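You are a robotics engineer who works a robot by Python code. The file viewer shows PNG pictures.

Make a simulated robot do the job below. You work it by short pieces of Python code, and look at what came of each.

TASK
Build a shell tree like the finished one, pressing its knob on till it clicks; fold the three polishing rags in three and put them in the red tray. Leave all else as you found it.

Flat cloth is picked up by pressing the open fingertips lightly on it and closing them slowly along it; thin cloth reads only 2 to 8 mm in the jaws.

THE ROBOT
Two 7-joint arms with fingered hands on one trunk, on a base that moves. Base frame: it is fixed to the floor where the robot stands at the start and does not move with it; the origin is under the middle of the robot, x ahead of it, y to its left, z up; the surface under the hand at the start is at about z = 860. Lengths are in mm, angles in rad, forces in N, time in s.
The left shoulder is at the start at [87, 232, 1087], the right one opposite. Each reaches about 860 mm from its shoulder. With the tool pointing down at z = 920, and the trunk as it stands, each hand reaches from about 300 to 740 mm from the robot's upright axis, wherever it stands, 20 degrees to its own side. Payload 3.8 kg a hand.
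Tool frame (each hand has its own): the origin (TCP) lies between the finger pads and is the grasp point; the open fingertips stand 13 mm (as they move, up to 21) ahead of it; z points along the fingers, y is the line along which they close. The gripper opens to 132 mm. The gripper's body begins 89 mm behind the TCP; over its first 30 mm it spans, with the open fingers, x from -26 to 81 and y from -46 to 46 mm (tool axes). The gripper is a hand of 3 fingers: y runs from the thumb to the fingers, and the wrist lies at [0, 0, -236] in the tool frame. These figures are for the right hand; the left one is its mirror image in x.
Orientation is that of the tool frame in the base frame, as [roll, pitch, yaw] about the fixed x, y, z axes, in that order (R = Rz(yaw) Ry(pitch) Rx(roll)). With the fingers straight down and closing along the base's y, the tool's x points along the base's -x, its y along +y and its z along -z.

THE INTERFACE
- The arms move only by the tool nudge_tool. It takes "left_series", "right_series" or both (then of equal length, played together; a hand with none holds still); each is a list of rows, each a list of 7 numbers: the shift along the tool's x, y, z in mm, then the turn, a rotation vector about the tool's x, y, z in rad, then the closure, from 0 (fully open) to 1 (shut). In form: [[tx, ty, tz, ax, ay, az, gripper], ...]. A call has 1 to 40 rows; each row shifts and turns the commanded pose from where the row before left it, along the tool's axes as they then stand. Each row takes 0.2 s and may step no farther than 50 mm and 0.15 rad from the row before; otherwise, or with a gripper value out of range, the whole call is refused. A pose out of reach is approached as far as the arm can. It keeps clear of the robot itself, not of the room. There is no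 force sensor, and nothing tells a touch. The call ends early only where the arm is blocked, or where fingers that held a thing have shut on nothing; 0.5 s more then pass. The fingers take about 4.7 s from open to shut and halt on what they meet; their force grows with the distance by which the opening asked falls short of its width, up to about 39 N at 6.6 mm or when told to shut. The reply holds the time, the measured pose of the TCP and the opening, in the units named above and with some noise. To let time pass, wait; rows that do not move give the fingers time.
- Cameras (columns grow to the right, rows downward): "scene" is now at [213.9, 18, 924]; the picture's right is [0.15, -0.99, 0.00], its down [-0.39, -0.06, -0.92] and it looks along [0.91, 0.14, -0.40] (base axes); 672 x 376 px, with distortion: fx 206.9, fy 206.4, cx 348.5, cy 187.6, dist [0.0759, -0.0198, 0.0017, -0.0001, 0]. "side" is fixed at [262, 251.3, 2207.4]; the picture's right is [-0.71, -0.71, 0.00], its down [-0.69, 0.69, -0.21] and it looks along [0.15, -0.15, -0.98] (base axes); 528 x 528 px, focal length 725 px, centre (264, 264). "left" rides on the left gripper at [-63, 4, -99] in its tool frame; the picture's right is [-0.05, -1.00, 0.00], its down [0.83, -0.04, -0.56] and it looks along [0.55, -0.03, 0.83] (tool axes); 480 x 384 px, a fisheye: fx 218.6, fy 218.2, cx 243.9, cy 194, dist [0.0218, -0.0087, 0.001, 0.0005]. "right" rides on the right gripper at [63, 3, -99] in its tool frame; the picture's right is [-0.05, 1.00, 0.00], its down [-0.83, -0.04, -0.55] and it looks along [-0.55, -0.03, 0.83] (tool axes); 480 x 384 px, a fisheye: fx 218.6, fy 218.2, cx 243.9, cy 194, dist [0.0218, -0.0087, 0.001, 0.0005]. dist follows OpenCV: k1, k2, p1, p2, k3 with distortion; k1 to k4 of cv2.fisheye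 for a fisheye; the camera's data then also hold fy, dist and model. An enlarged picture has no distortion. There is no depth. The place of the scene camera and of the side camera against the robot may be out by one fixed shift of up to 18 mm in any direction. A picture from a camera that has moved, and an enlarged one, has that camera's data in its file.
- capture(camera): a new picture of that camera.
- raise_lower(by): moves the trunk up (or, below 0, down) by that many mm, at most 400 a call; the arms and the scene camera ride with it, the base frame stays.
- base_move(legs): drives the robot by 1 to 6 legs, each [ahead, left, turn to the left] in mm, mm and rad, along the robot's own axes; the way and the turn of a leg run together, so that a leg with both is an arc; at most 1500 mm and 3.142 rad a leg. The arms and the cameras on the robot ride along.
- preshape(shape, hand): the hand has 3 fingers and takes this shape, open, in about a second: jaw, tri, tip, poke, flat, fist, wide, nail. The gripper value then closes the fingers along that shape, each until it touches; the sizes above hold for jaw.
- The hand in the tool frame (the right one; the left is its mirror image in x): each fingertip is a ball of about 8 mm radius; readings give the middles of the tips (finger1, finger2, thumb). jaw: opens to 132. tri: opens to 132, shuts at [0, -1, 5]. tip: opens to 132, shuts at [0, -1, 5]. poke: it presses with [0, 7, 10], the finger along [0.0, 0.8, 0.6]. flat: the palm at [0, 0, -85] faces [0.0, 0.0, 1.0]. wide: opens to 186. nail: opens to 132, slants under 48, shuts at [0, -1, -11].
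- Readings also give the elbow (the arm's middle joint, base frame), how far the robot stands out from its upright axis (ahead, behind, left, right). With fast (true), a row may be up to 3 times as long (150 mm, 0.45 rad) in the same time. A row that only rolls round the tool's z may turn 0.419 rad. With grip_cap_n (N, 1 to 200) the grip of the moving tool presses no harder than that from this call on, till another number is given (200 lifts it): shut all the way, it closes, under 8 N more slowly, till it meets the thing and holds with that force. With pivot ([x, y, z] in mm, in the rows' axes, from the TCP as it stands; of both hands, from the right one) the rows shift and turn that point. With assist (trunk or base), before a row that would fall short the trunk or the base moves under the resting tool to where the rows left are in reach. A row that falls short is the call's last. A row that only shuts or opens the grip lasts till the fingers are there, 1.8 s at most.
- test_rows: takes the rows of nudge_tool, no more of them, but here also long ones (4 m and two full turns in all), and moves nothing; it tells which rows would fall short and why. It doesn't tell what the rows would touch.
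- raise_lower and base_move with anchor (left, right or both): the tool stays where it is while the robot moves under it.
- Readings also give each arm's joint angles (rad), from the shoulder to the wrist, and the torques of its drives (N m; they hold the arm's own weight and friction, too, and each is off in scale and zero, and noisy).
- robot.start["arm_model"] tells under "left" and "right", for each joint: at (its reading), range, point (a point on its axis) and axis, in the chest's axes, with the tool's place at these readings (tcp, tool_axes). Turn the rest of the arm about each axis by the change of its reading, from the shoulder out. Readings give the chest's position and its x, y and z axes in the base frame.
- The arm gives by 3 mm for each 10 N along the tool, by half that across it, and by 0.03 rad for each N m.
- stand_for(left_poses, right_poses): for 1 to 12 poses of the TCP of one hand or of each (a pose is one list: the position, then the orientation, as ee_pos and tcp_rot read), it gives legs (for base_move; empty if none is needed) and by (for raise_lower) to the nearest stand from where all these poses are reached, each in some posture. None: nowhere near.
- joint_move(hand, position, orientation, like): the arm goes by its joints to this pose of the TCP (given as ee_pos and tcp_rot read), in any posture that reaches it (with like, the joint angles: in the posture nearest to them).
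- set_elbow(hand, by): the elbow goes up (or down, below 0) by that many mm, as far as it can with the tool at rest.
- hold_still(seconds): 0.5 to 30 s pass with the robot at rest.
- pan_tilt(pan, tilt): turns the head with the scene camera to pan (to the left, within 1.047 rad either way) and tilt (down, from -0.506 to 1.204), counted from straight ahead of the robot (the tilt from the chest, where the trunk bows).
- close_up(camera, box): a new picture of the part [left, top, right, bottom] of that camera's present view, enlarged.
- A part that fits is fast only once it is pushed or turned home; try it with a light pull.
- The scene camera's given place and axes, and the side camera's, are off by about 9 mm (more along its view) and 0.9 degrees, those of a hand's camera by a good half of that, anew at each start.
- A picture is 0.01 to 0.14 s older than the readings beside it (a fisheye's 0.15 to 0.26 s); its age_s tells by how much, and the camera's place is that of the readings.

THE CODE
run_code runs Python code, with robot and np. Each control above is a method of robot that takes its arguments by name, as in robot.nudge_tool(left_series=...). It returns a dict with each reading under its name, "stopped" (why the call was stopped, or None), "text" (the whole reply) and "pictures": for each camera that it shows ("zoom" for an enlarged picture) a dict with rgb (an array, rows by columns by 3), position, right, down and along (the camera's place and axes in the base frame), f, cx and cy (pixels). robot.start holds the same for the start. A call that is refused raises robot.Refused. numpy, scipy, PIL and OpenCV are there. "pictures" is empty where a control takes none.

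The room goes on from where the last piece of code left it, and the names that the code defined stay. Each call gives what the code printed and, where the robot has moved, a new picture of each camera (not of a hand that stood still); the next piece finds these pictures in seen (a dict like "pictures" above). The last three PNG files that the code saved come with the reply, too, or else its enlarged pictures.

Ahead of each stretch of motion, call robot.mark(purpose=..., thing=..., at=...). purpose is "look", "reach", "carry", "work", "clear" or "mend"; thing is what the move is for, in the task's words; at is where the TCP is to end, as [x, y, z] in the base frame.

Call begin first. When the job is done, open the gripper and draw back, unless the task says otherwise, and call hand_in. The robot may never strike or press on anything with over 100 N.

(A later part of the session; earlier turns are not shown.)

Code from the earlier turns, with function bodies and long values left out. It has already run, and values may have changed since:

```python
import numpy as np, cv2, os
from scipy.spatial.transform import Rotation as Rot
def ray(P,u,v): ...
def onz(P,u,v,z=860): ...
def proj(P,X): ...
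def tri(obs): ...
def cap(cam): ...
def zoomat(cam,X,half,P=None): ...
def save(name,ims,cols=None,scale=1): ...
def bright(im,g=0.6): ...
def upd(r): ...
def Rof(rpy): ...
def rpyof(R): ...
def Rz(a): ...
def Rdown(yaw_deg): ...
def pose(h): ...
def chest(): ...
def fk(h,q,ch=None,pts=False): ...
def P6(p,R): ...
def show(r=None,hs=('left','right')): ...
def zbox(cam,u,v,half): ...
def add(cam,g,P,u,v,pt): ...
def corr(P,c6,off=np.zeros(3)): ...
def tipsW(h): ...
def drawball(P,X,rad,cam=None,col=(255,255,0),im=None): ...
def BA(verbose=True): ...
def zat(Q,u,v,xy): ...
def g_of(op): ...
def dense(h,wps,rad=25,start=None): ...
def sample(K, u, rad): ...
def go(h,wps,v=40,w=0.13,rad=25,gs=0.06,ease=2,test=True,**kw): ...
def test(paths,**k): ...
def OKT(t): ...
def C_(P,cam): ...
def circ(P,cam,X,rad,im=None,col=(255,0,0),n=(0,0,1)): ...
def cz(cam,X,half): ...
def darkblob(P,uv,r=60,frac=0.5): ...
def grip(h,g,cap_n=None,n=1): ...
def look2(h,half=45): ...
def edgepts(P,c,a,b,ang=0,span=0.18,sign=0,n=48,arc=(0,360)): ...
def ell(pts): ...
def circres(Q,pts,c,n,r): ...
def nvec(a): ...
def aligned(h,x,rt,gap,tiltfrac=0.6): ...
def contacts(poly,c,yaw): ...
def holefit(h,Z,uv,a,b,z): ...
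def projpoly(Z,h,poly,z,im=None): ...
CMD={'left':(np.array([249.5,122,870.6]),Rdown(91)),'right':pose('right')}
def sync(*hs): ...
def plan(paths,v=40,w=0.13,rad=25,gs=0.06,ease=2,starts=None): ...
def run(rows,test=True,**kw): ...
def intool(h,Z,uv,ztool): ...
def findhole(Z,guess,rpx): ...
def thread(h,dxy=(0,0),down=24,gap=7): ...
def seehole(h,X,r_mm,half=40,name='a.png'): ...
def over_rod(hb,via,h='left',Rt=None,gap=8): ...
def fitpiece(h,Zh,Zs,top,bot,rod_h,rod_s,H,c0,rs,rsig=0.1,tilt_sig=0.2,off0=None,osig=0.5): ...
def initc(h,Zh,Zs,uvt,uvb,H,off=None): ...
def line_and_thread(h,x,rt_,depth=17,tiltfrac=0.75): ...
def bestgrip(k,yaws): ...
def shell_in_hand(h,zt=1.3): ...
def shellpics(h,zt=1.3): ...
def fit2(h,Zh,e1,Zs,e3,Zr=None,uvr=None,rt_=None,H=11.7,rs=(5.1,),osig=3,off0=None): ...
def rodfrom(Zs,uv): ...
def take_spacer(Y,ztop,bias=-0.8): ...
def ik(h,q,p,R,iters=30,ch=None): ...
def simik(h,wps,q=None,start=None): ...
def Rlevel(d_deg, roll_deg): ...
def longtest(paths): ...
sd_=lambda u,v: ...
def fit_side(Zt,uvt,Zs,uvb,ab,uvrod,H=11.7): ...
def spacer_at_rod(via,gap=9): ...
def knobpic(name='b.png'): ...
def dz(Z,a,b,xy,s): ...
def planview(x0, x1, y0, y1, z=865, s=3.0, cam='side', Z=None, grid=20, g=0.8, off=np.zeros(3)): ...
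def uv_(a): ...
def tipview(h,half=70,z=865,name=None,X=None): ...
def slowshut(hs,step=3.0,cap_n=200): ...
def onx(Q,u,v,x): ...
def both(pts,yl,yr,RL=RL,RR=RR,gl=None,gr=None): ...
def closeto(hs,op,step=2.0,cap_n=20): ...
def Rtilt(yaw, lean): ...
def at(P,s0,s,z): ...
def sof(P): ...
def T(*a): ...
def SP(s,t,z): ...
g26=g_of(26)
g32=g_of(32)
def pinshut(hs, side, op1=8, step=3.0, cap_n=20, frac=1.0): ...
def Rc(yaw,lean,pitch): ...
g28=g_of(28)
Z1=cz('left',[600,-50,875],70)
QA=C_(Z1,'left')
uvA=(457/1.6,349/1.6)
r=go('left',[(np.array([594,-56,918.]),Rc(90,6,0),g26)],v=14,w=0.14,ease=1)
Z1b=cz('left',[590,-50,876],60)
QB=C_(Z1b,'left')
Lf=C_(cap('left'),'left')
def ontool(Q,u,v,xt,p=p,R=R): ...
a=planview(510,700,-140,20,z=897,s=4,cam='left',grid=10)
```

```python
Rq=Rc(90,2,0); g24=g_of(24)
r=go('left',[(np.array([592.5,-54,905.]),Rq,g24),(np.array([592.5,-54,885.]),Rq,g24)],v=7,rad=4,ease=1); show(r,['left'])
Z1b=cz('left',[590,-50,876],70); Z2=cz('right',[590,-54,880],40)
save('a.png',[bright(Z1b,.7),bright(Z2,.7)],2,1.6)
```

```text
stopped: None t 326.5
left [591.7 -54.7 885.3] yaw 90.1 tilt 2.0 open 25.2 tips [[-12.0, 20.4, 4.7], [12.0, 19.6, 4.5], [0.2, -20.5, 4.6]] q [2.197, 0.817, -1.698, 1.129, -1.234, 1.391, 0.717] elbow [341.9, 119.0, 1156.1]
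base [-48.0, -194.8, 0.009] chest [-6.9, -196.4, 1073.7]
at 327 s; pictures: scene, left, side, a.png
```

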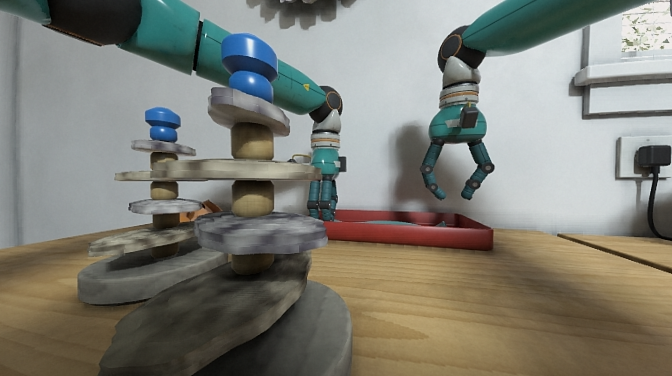

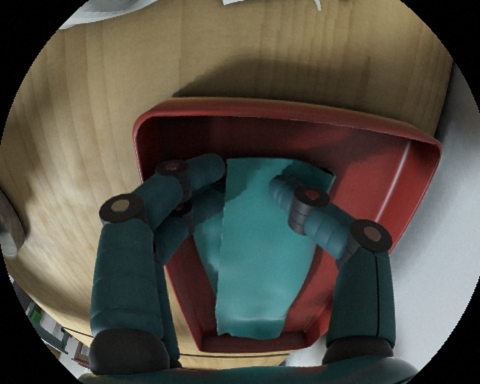

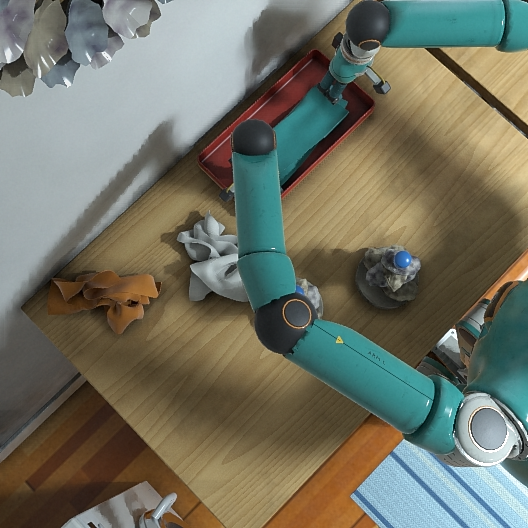

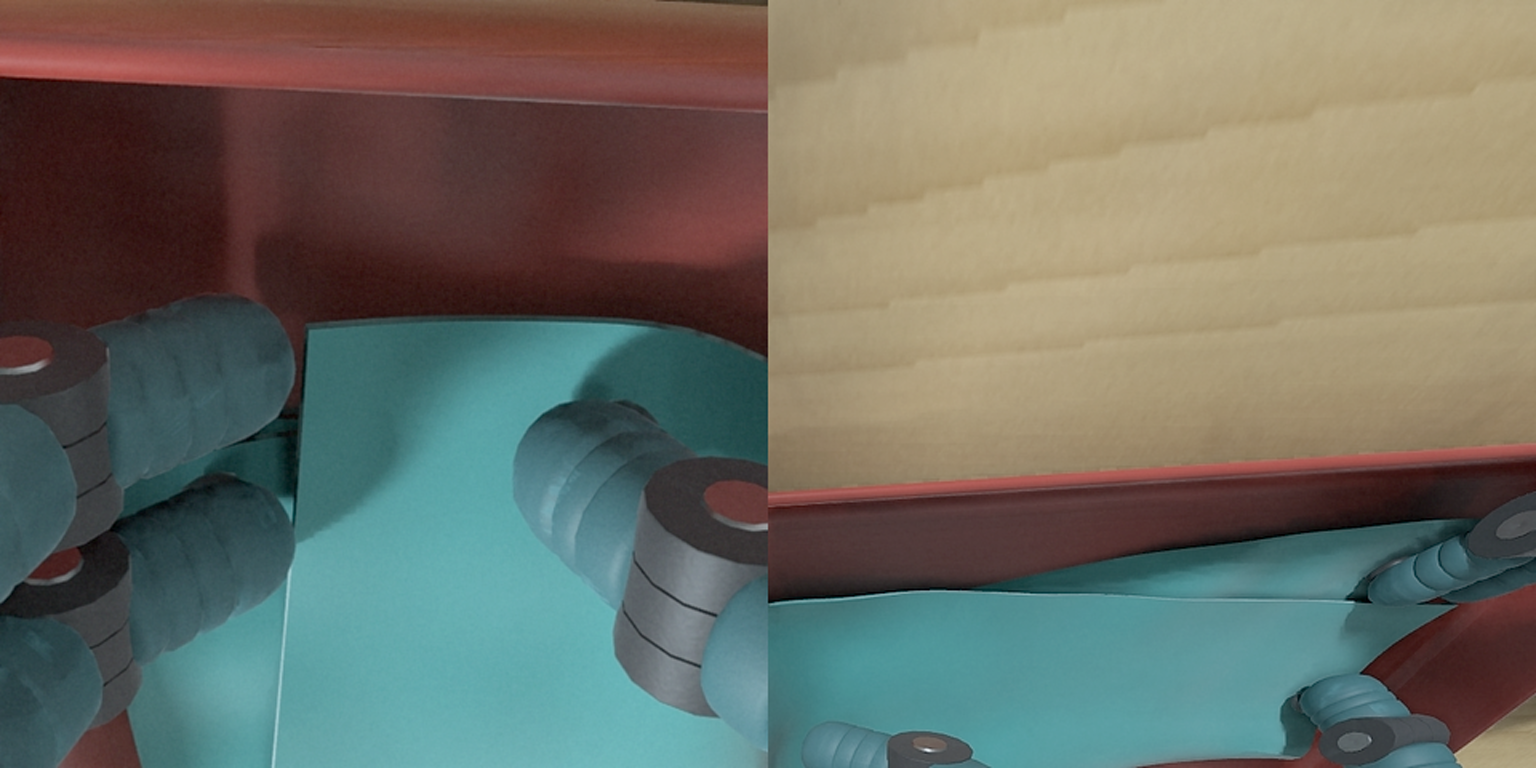

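```python
QB=C_(Z1b,'left');QC=C_(Z2,'right')
print(tri([(QB,308/1.6,326/1.6),(QC,(1455-768)/1.6,606/1.6)]))
o,d=ray(QB,308/1.6,326/1.6); print([np.round(o+d*(y-o[1])/d[1],1) for y in(-39,-40,-41)]); print(tipsW('left'))
```

```text
(array([580.7, -38.4, 881.5]), [1.0, 1.0])
[array([581.7, -39. , 880.6]), array([581.7, -40. , 878.4]), array([581.7, -41. , 876.3])]
[array([571.5, -42.8, 879.8]), array([572.3, -66.8, 880.1]), array([612.4, -54.9, 881.4])]
at 327 s; pictures: none, as the robot has not moved
```

```python
Rq=Rc(90,7,0)
rows=plan({'left':[(np.array([593.5,-54,882.5]),Rc(90,4,0),g24),(np.array([596,-54,882.5]),Rq,g_of(14)),(np.array([596,-54,882.5]),Rq,1.0)]},v=2,w=0.03,rad=0.5,gs=0.025,ease=1)
rows['left']+=[[0,0,0,0,0,0,1.0]]*2
r=run(rows,grip_cap_n=10); show(r,['left'])
Z1b=cz('left',[595,-50,878],70); Z2=cz('right',[600,-60,880],40)
save('a.png',[bright(Z1b,.7),bright(Z2,.7)],2,1.6)
```

```text
stopped: None t 329.7
left [596.  -54.2 882.9] yaw 89.9 tilt 7.0 open 3.4 tips [[-12.5, 5.3, 2.6], [12.2, 4.0, 3.2], [-0.3, -4.5, 1.2]] q [2.224, 0.857, -1.747, 1.239, -1.285, 1.285, 0.787] elbow [335.8, 130.1, 1165.0]
base [-48.0, -194.8, 0.009] chest [-7.0, -196.4, 1073.9]
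at 330 s; pictures: scene, left, side, a.png
```

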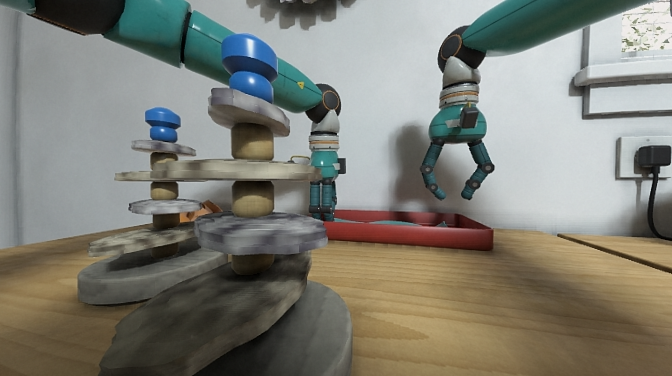

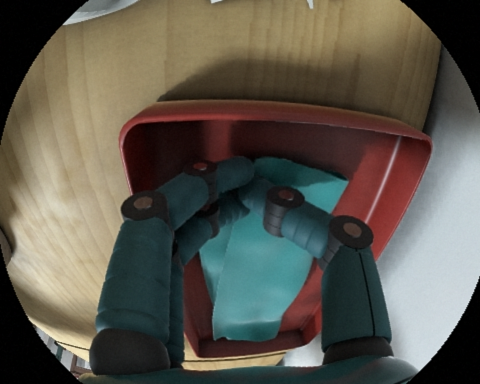

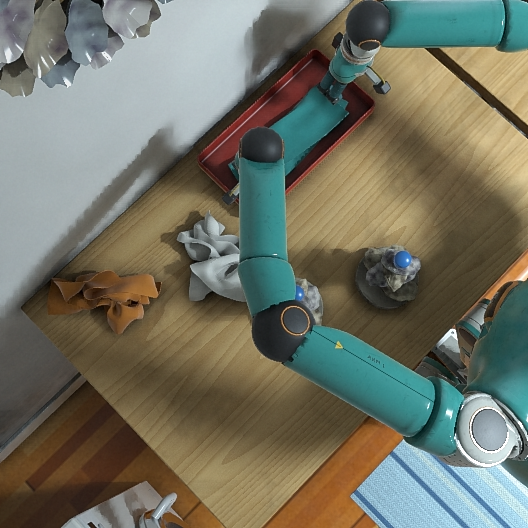

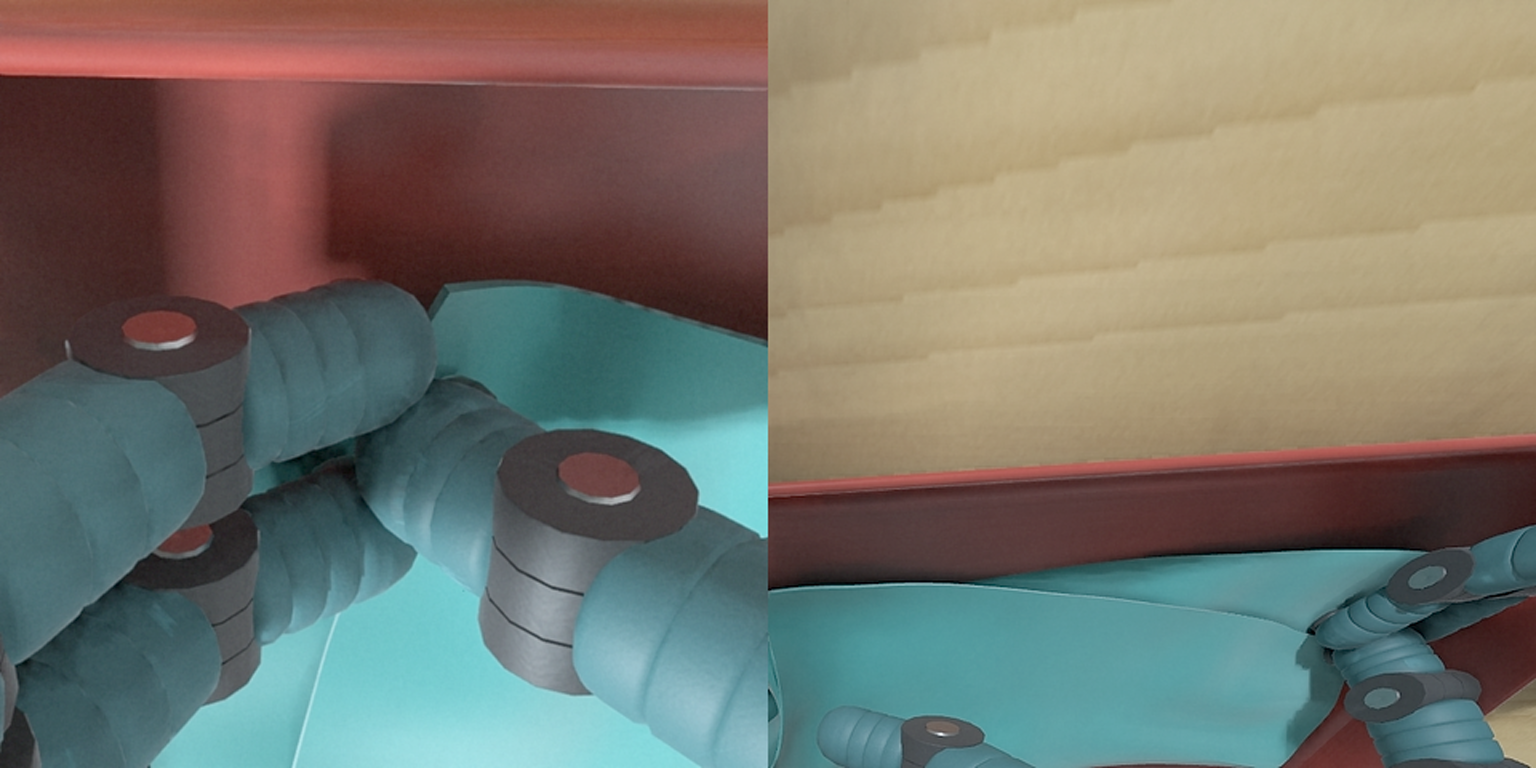

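```python
r=go('left',[(np.array([596,-54,903.]),Rq,1.0),(np.array([598,-54,912.]),Rq,g_of(22))],v=8,rad=3,gs=0.045,ease=1); show(r,['left'])
Z1b=cz('left',[610,-55,878],75); Z2=cz('right',[600,-70,880],40)
a=planview(530,700,-200,-10,z=875,s=4,cam='left',grid=10); b=planview(530,700,-340,-40,z=875,s=4,cam='right',grid=10)
save('a.png',[bright(Z1b,.7),bright(Z2,.7)],2,1.6); save('b.png',[np.hstack([a,b])],1,1)
```

```text
stopped: None t 331.7
left [597.4 -54.2 912.5] yaw 90.0 tilt 7.0 open 21.8 tips [[-12.0, 19.3, 4.9], [12.1, 19.4, 4.9], [-0.1, -19.7, 3.9]] q [2.262, 0.862, -1.728, 1.213, -1.264, 1.342, 0.766] elbow [333.1, 128.3, 1176.9]
base [-48.0, -194.8, 0.009] chest [-7.0, -196.4, 1073.9]
at 332 s; pictures: scene, left, side, a.png, b.png
```

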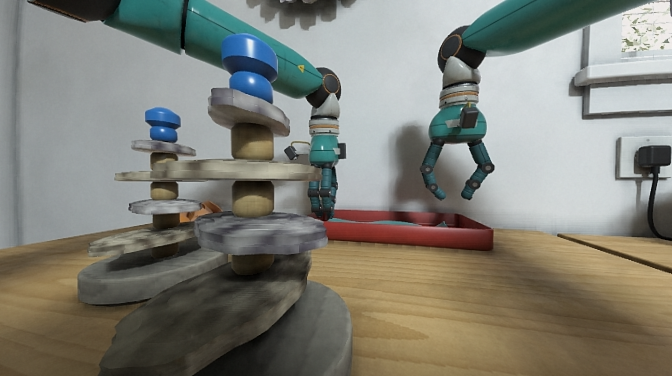

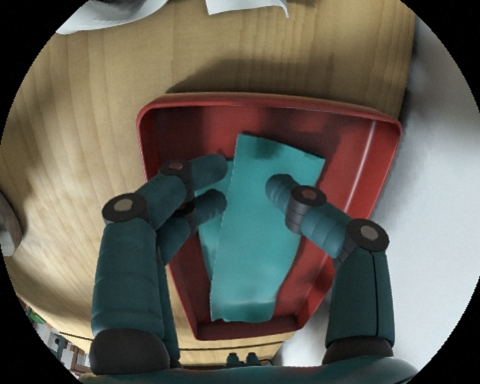

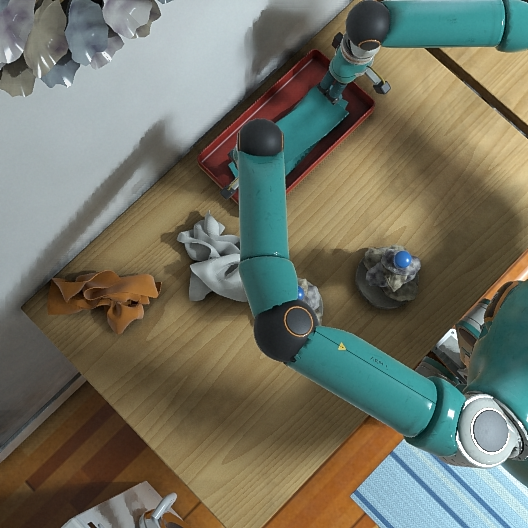

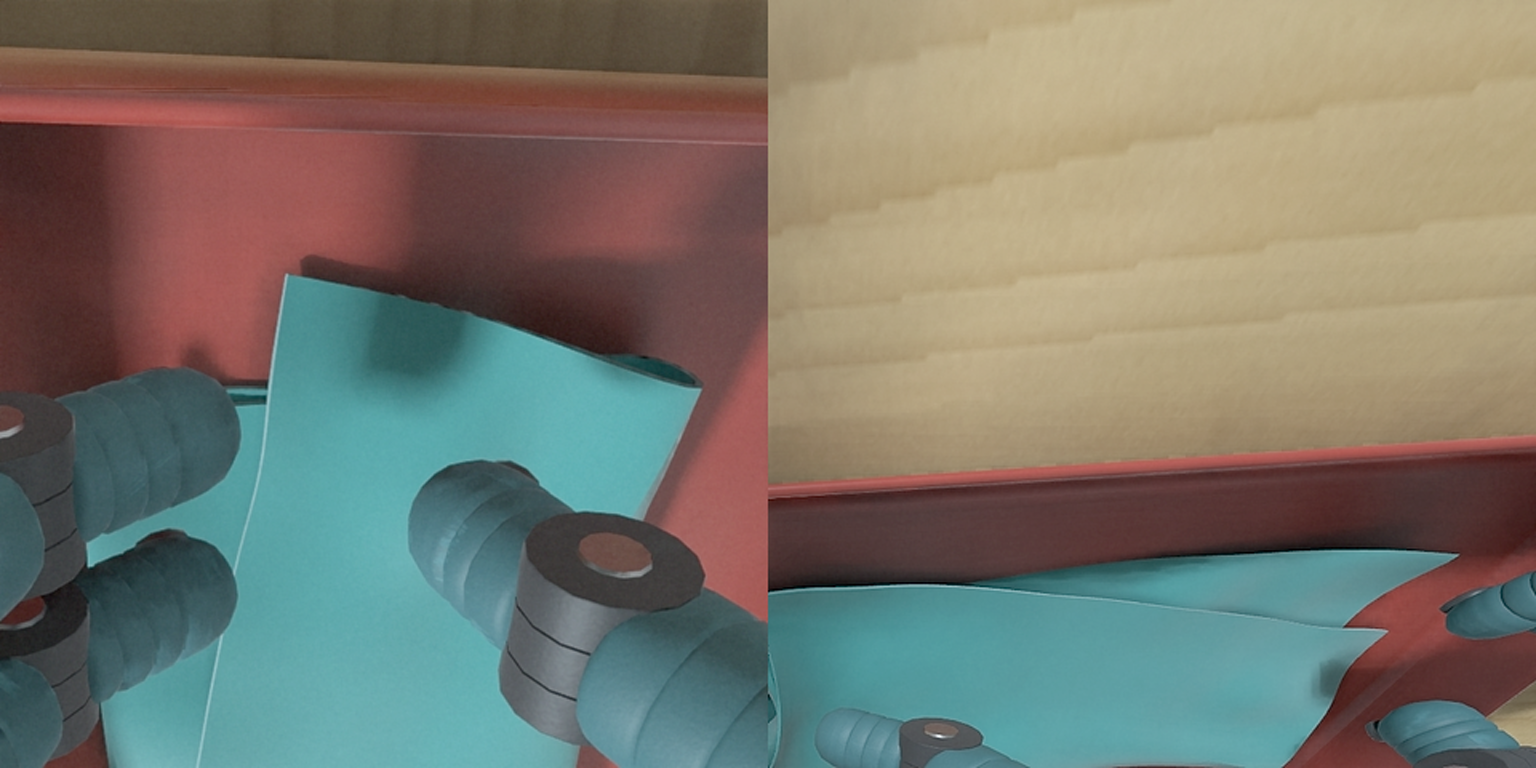

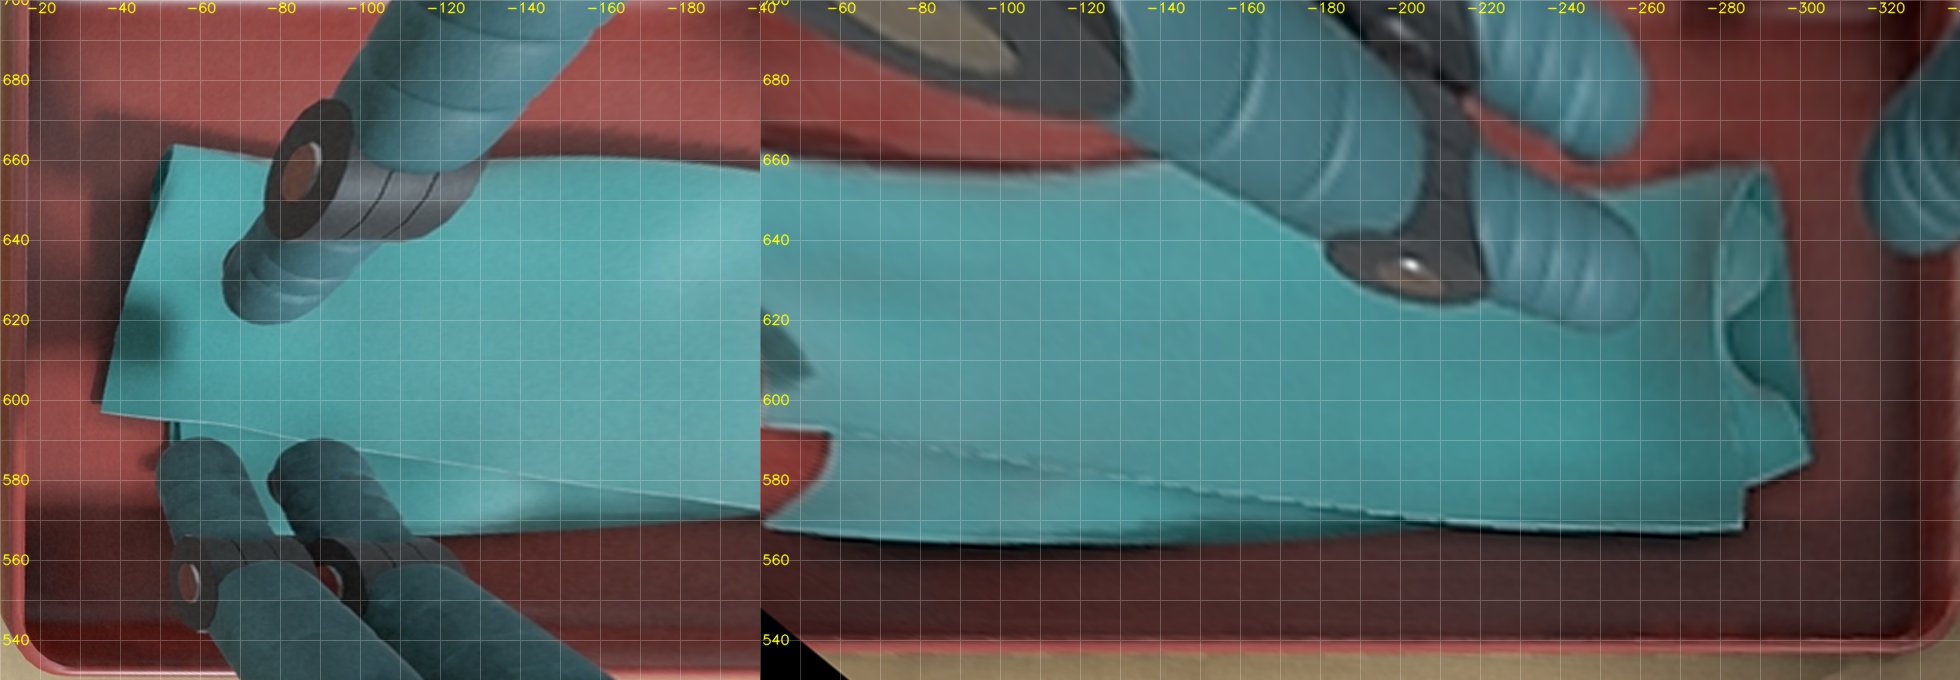

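```python
g46=g_of(46)
Rd=Rot.from_euler('x',-12,degrees=True).as_matrix()@Rtilt(90,8)
tipo=np.array([-12.2,31,5.]); 
print('outer',Rd@tipo,'inner',Rd@np.array([12.2,31,5]),'thumb',Rd@np.array([0,-32,4]),'cam',Rd@np.array([-75,4,-99]))
def tcp_for(ball): return np.array(ball,float)-Rd@tipo
robot.mark(purpose='mend',thing='folded teal rag (square its top flap)',at=tcp_for([607,-44,873]).tolist())
wps=[(tcp_for([607,-44,892]),Rd,g46),(tcp_for([607,-44,873]),Rd,g46)]
longtest({'left':wps+[(tcp_for([572,-48,873]),Rd,g46)]})
r=go('left',wps,v=8,w=0.08,rad=6,gs=0.045,ease=1); show(r,['left']); print(tipsW('left'),pose('left')[0]-CMD['left'][0])
Z1b=cz('left',[607,-46,868],55); Z2=cz('right',[605,-50,875],30)
save('a.png',[bright(Z1b,.7),bright(Z2,.7)],2,1.6)
```

```text
outer [-30.   10.  -11.6] inner [-30.  -13.9  -6.5] thumb [32.2  0.1  0.5] cam [-17.7  93.6  79.8]
every row is in reach
left fingertips at the last pose, as now bent (base frame): [[583.0, -48.0, 875.0], [583.0, -72.0, 880.0], [622.0, -58.0, 884.0]]
   left measured - commanded [-0.9 -1.1  3.1] ang 0.003
stopped: None t 334.0
left [636.1 -55.1 887.7] yaw 90.1 tilt 14.3 open 45.6 tips [[-11.7, 30.4, 5.2], [11.5, 31.2, 4.8], [0.1, -31.5, 4.3]] q [2.126, 0.85, -1.627, 1.023, -1.169, 1.236, 0.578] elbow [341.0, 134.2, 1139.1]
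base [-48.0, -194.8, 0.009] chest [-7.3, -196.7, 1074.0]
[array([606.7, -45.6, 876.2]), array([605.9, -68.3, 881.3]), array([667.9, -55.1, 887.7])] [-0.9 -1.1  3.1]
at 334 s; pictures: scene, left, side, a.png
```

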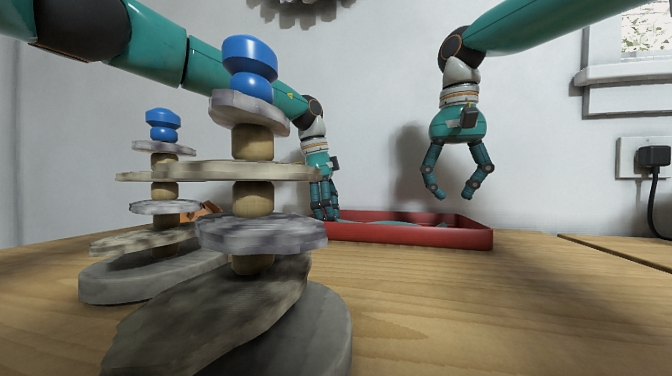

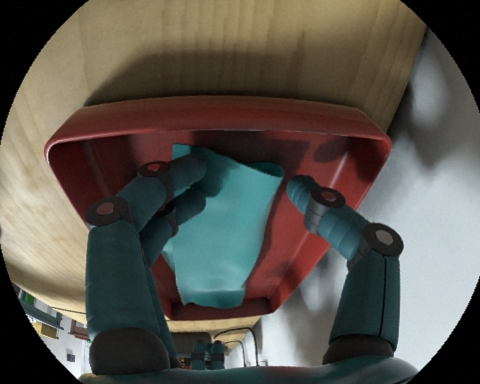

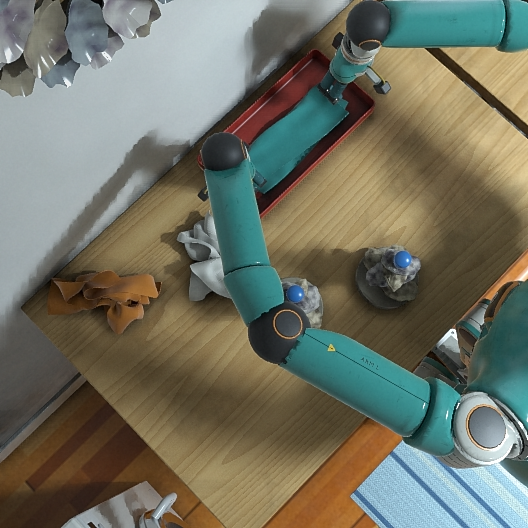

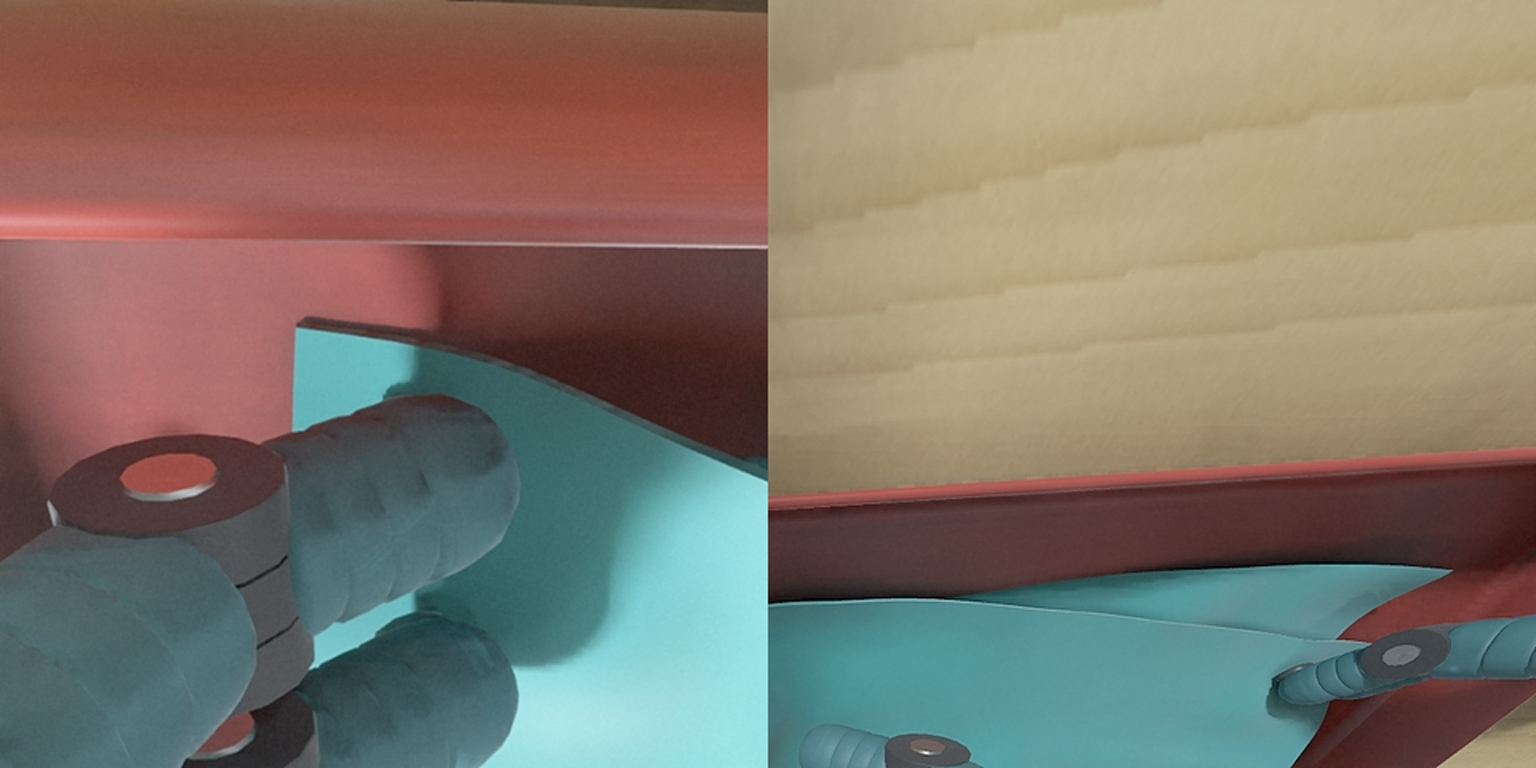

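```python
r=go('left',[(tcp_for([604,-44.5,874.6]),Rd,g46),(tcp_for([575,-49,874.6]),Rd,g46)],v=4,rad=1,ease=1); show(r,['left']); print(tipsW('left'),pose('left')[0]-CMD['left'][0])
Z1b=cz('left',[595,-46,868],90); Z2=cz('right',[595,-50,875],35)
pv=planview(500,740,-380,40,z=872,s=3)
save('a.png',[bright(Z1b,.7),bright(Z2,.7)],2,1.6); save('b.png',[pv],1,1)
```

```text
left measured - commanded [-0.6 -0.9  1.6] ang 0.004
stopped: None t 336.2
left [604.4 -59.9 887.8] yaw 90.1 tilt 14.4 open 45.6 tips [[-11.5, 31.5, 4.9], [11.5, 31.2, 4.8], [0.1, -31.5, 4.3]] q [2.145, 0.942, -1.639, 1.241, -1.203, 1.19, 0.703] elbow [328.9, 160.1, 1150.0]
base [-48.0, -194.8, 0.009] chest [-7.2, -196.6, 1073.9]
[array([573.8, -50.6, 876.5]), array([574.2, -73.1, 881.4]), array([636.2, -59.9, 887.8])] [-0.6 -0.9  1.6]
at 336 s; pictures: scene, left, side, a.png, b.png
```

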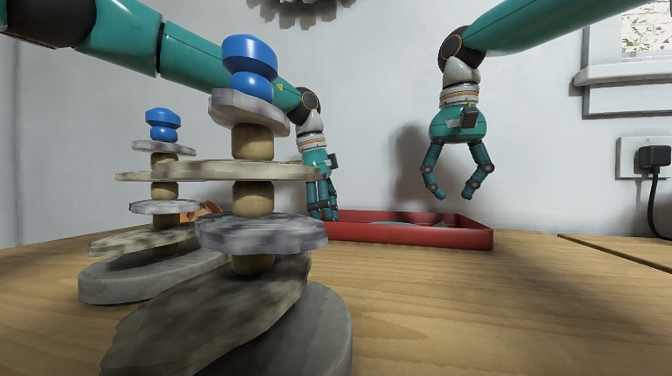

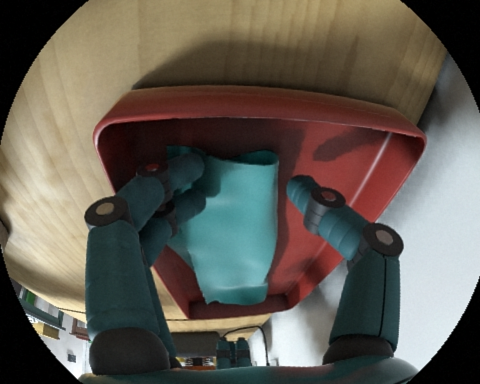

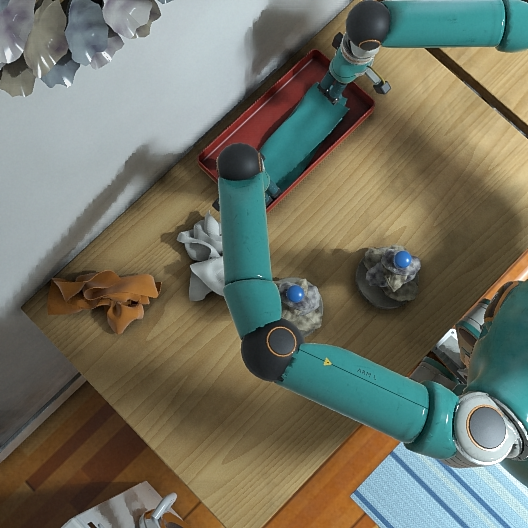

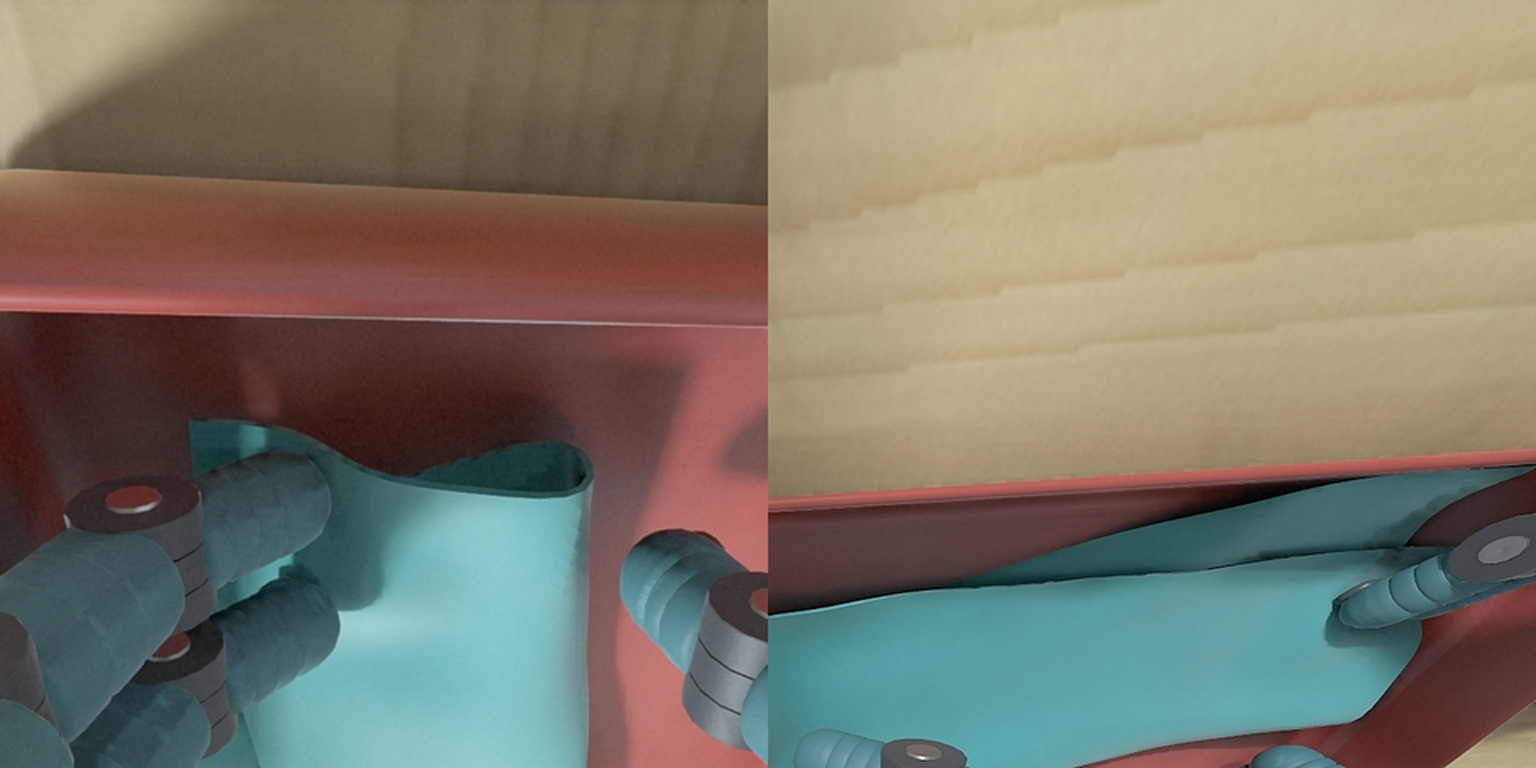

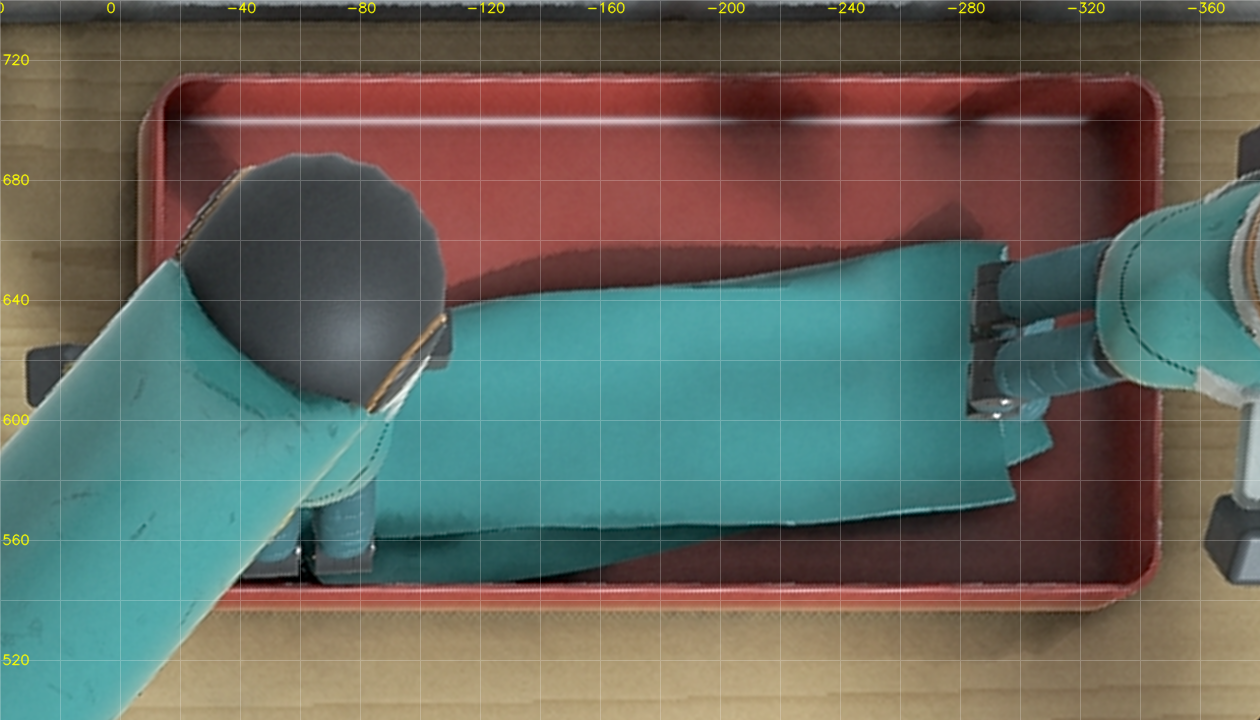

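```python
robot.mark(purpose='clear',thing='folded teal rag in the red tray',at=[560,20,1010])
paths={'left':[(tcp_for([576,-49,900]),Rd,g46),(np.array([590,-40,965.]),Rc(90,6,0),g32),(np.array([555,20,1010.]),Rc(90,6,0),g32)],
       'right':[(np.array([590,-289,962.]),Rc(0,0,6),g28),(np.array([540,-300,1000.]),Rc(-20,0,4),g28),(np.array([490,-300,1030.]),Rc(-45,0,0),g32)]}
r=run(plan(paths,v=20,rad=20,ease=1)); show(r,['left','right'])
pv=planview(500,740,-380,40,z=872,s=3)
Z1=cz('left',[540,110,880],125); Z2=cz('left',[600,-140,875],90); Z3=cz('right',[610,-170,875],110)
save('a.png',[bright(Z1,.8),bright(Z2,.7),bright(Z3,.7)],3,1.3); save('b.png',[pv],1,1)
```

```text
stopped: None t 338.7
left [ 554.7   19.5 1010.6] yaw 90.1 tilt 6.0 open 30.9 tips [[-11.6, 23.8, 4.9], [11.4, 24.3, 5.0], [0.1, -25.4, 4.3]] q [2.403, 1.115, -1.686, 1.363, -1.206, 1.529, 0.707] elbow [287.0, 192.2, 1222.0]
right [ 489.6 -300.9 1030.1] yaw -45.1 tilt 0.0 open 29.6 tips [[12.1, 23.7, 5.5], [-12.7, 23.7, 6.5], [0.4, -24.4, 4.0]] q [2.443, 0.986, -1.576, 1.478, 2.032, -1.632, 0.225] elbow [309.0, -536.9, 1234.9]
base [-48.0, -194.8, 0.009] chest [-6.9, -196.7, 1073.9]
at 339 s; pictures: scene, right, left, side, a.png, b.png
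```

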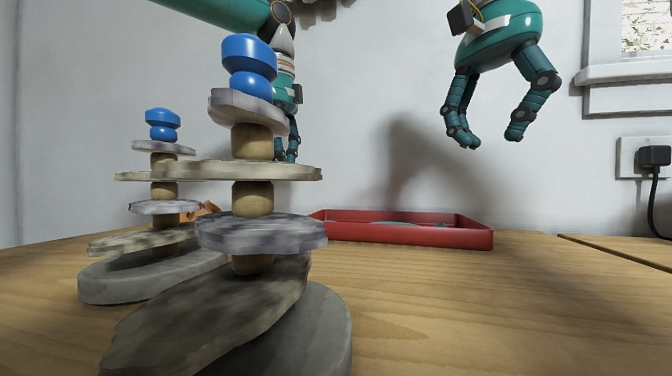

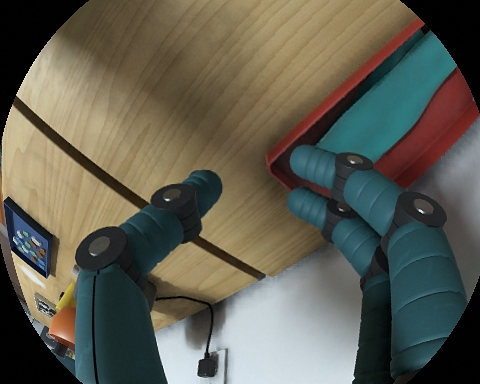

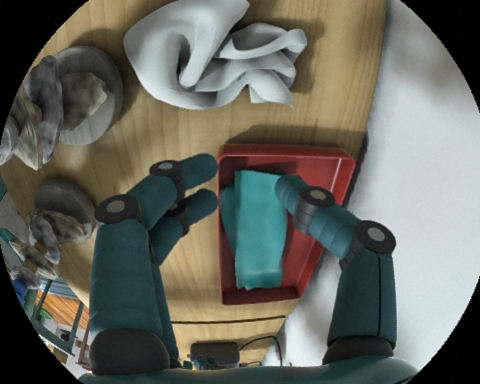

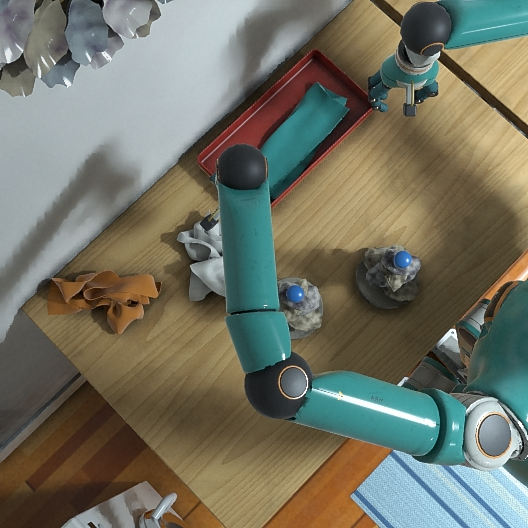

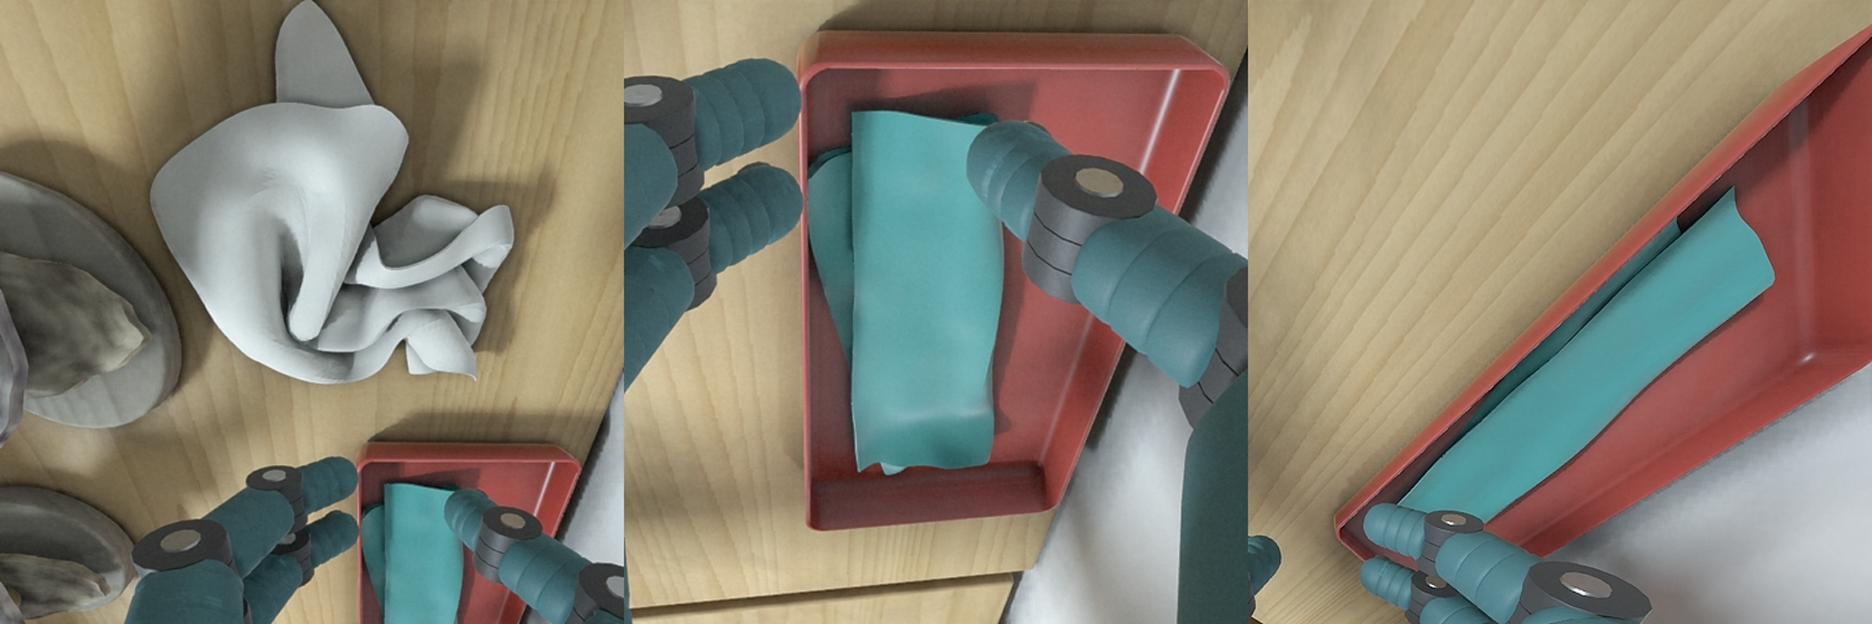

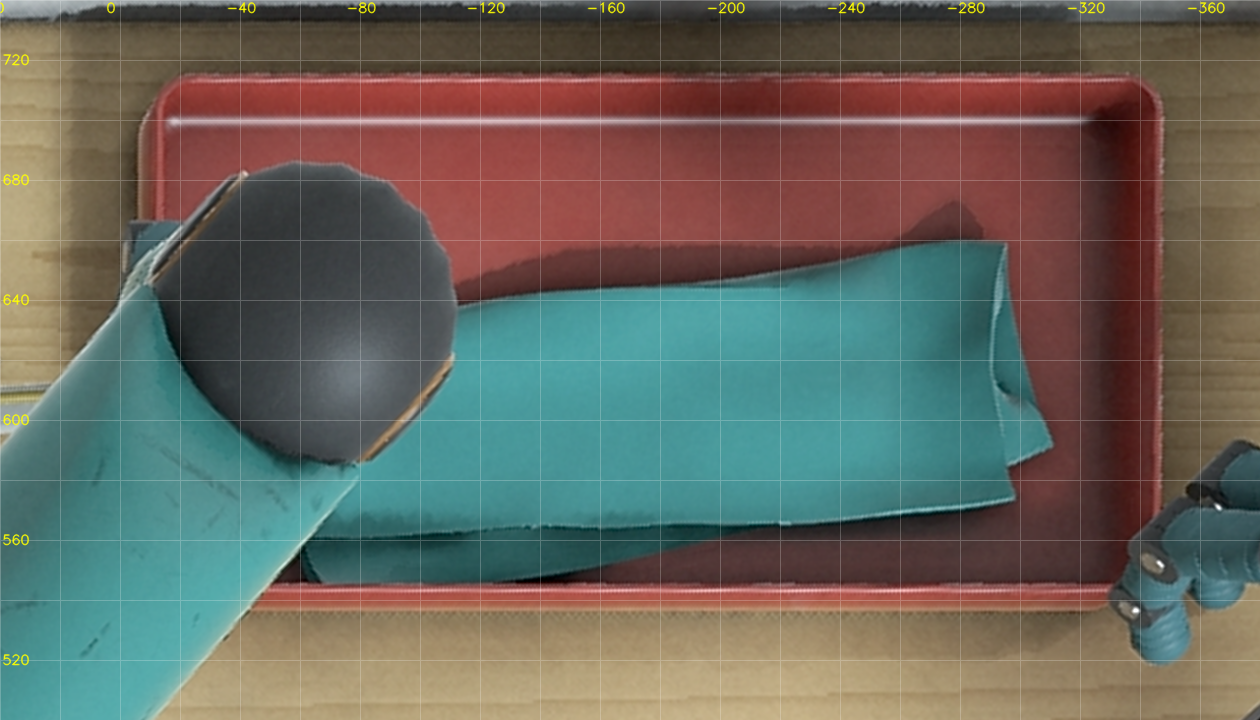

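```python
Za=cz('left',[595,80,880],52); Zb=cz('left',[500,130,875],75)
save('a.png',[bright(Za,1.0),bright(Zb,1.0)],2,2)
Zc=cz('side',[560,120,880],44); save('b.png',[bright(Zc,1.0)],1,2)
```

```text
at 339 s; pictures: a.png, b.png
```

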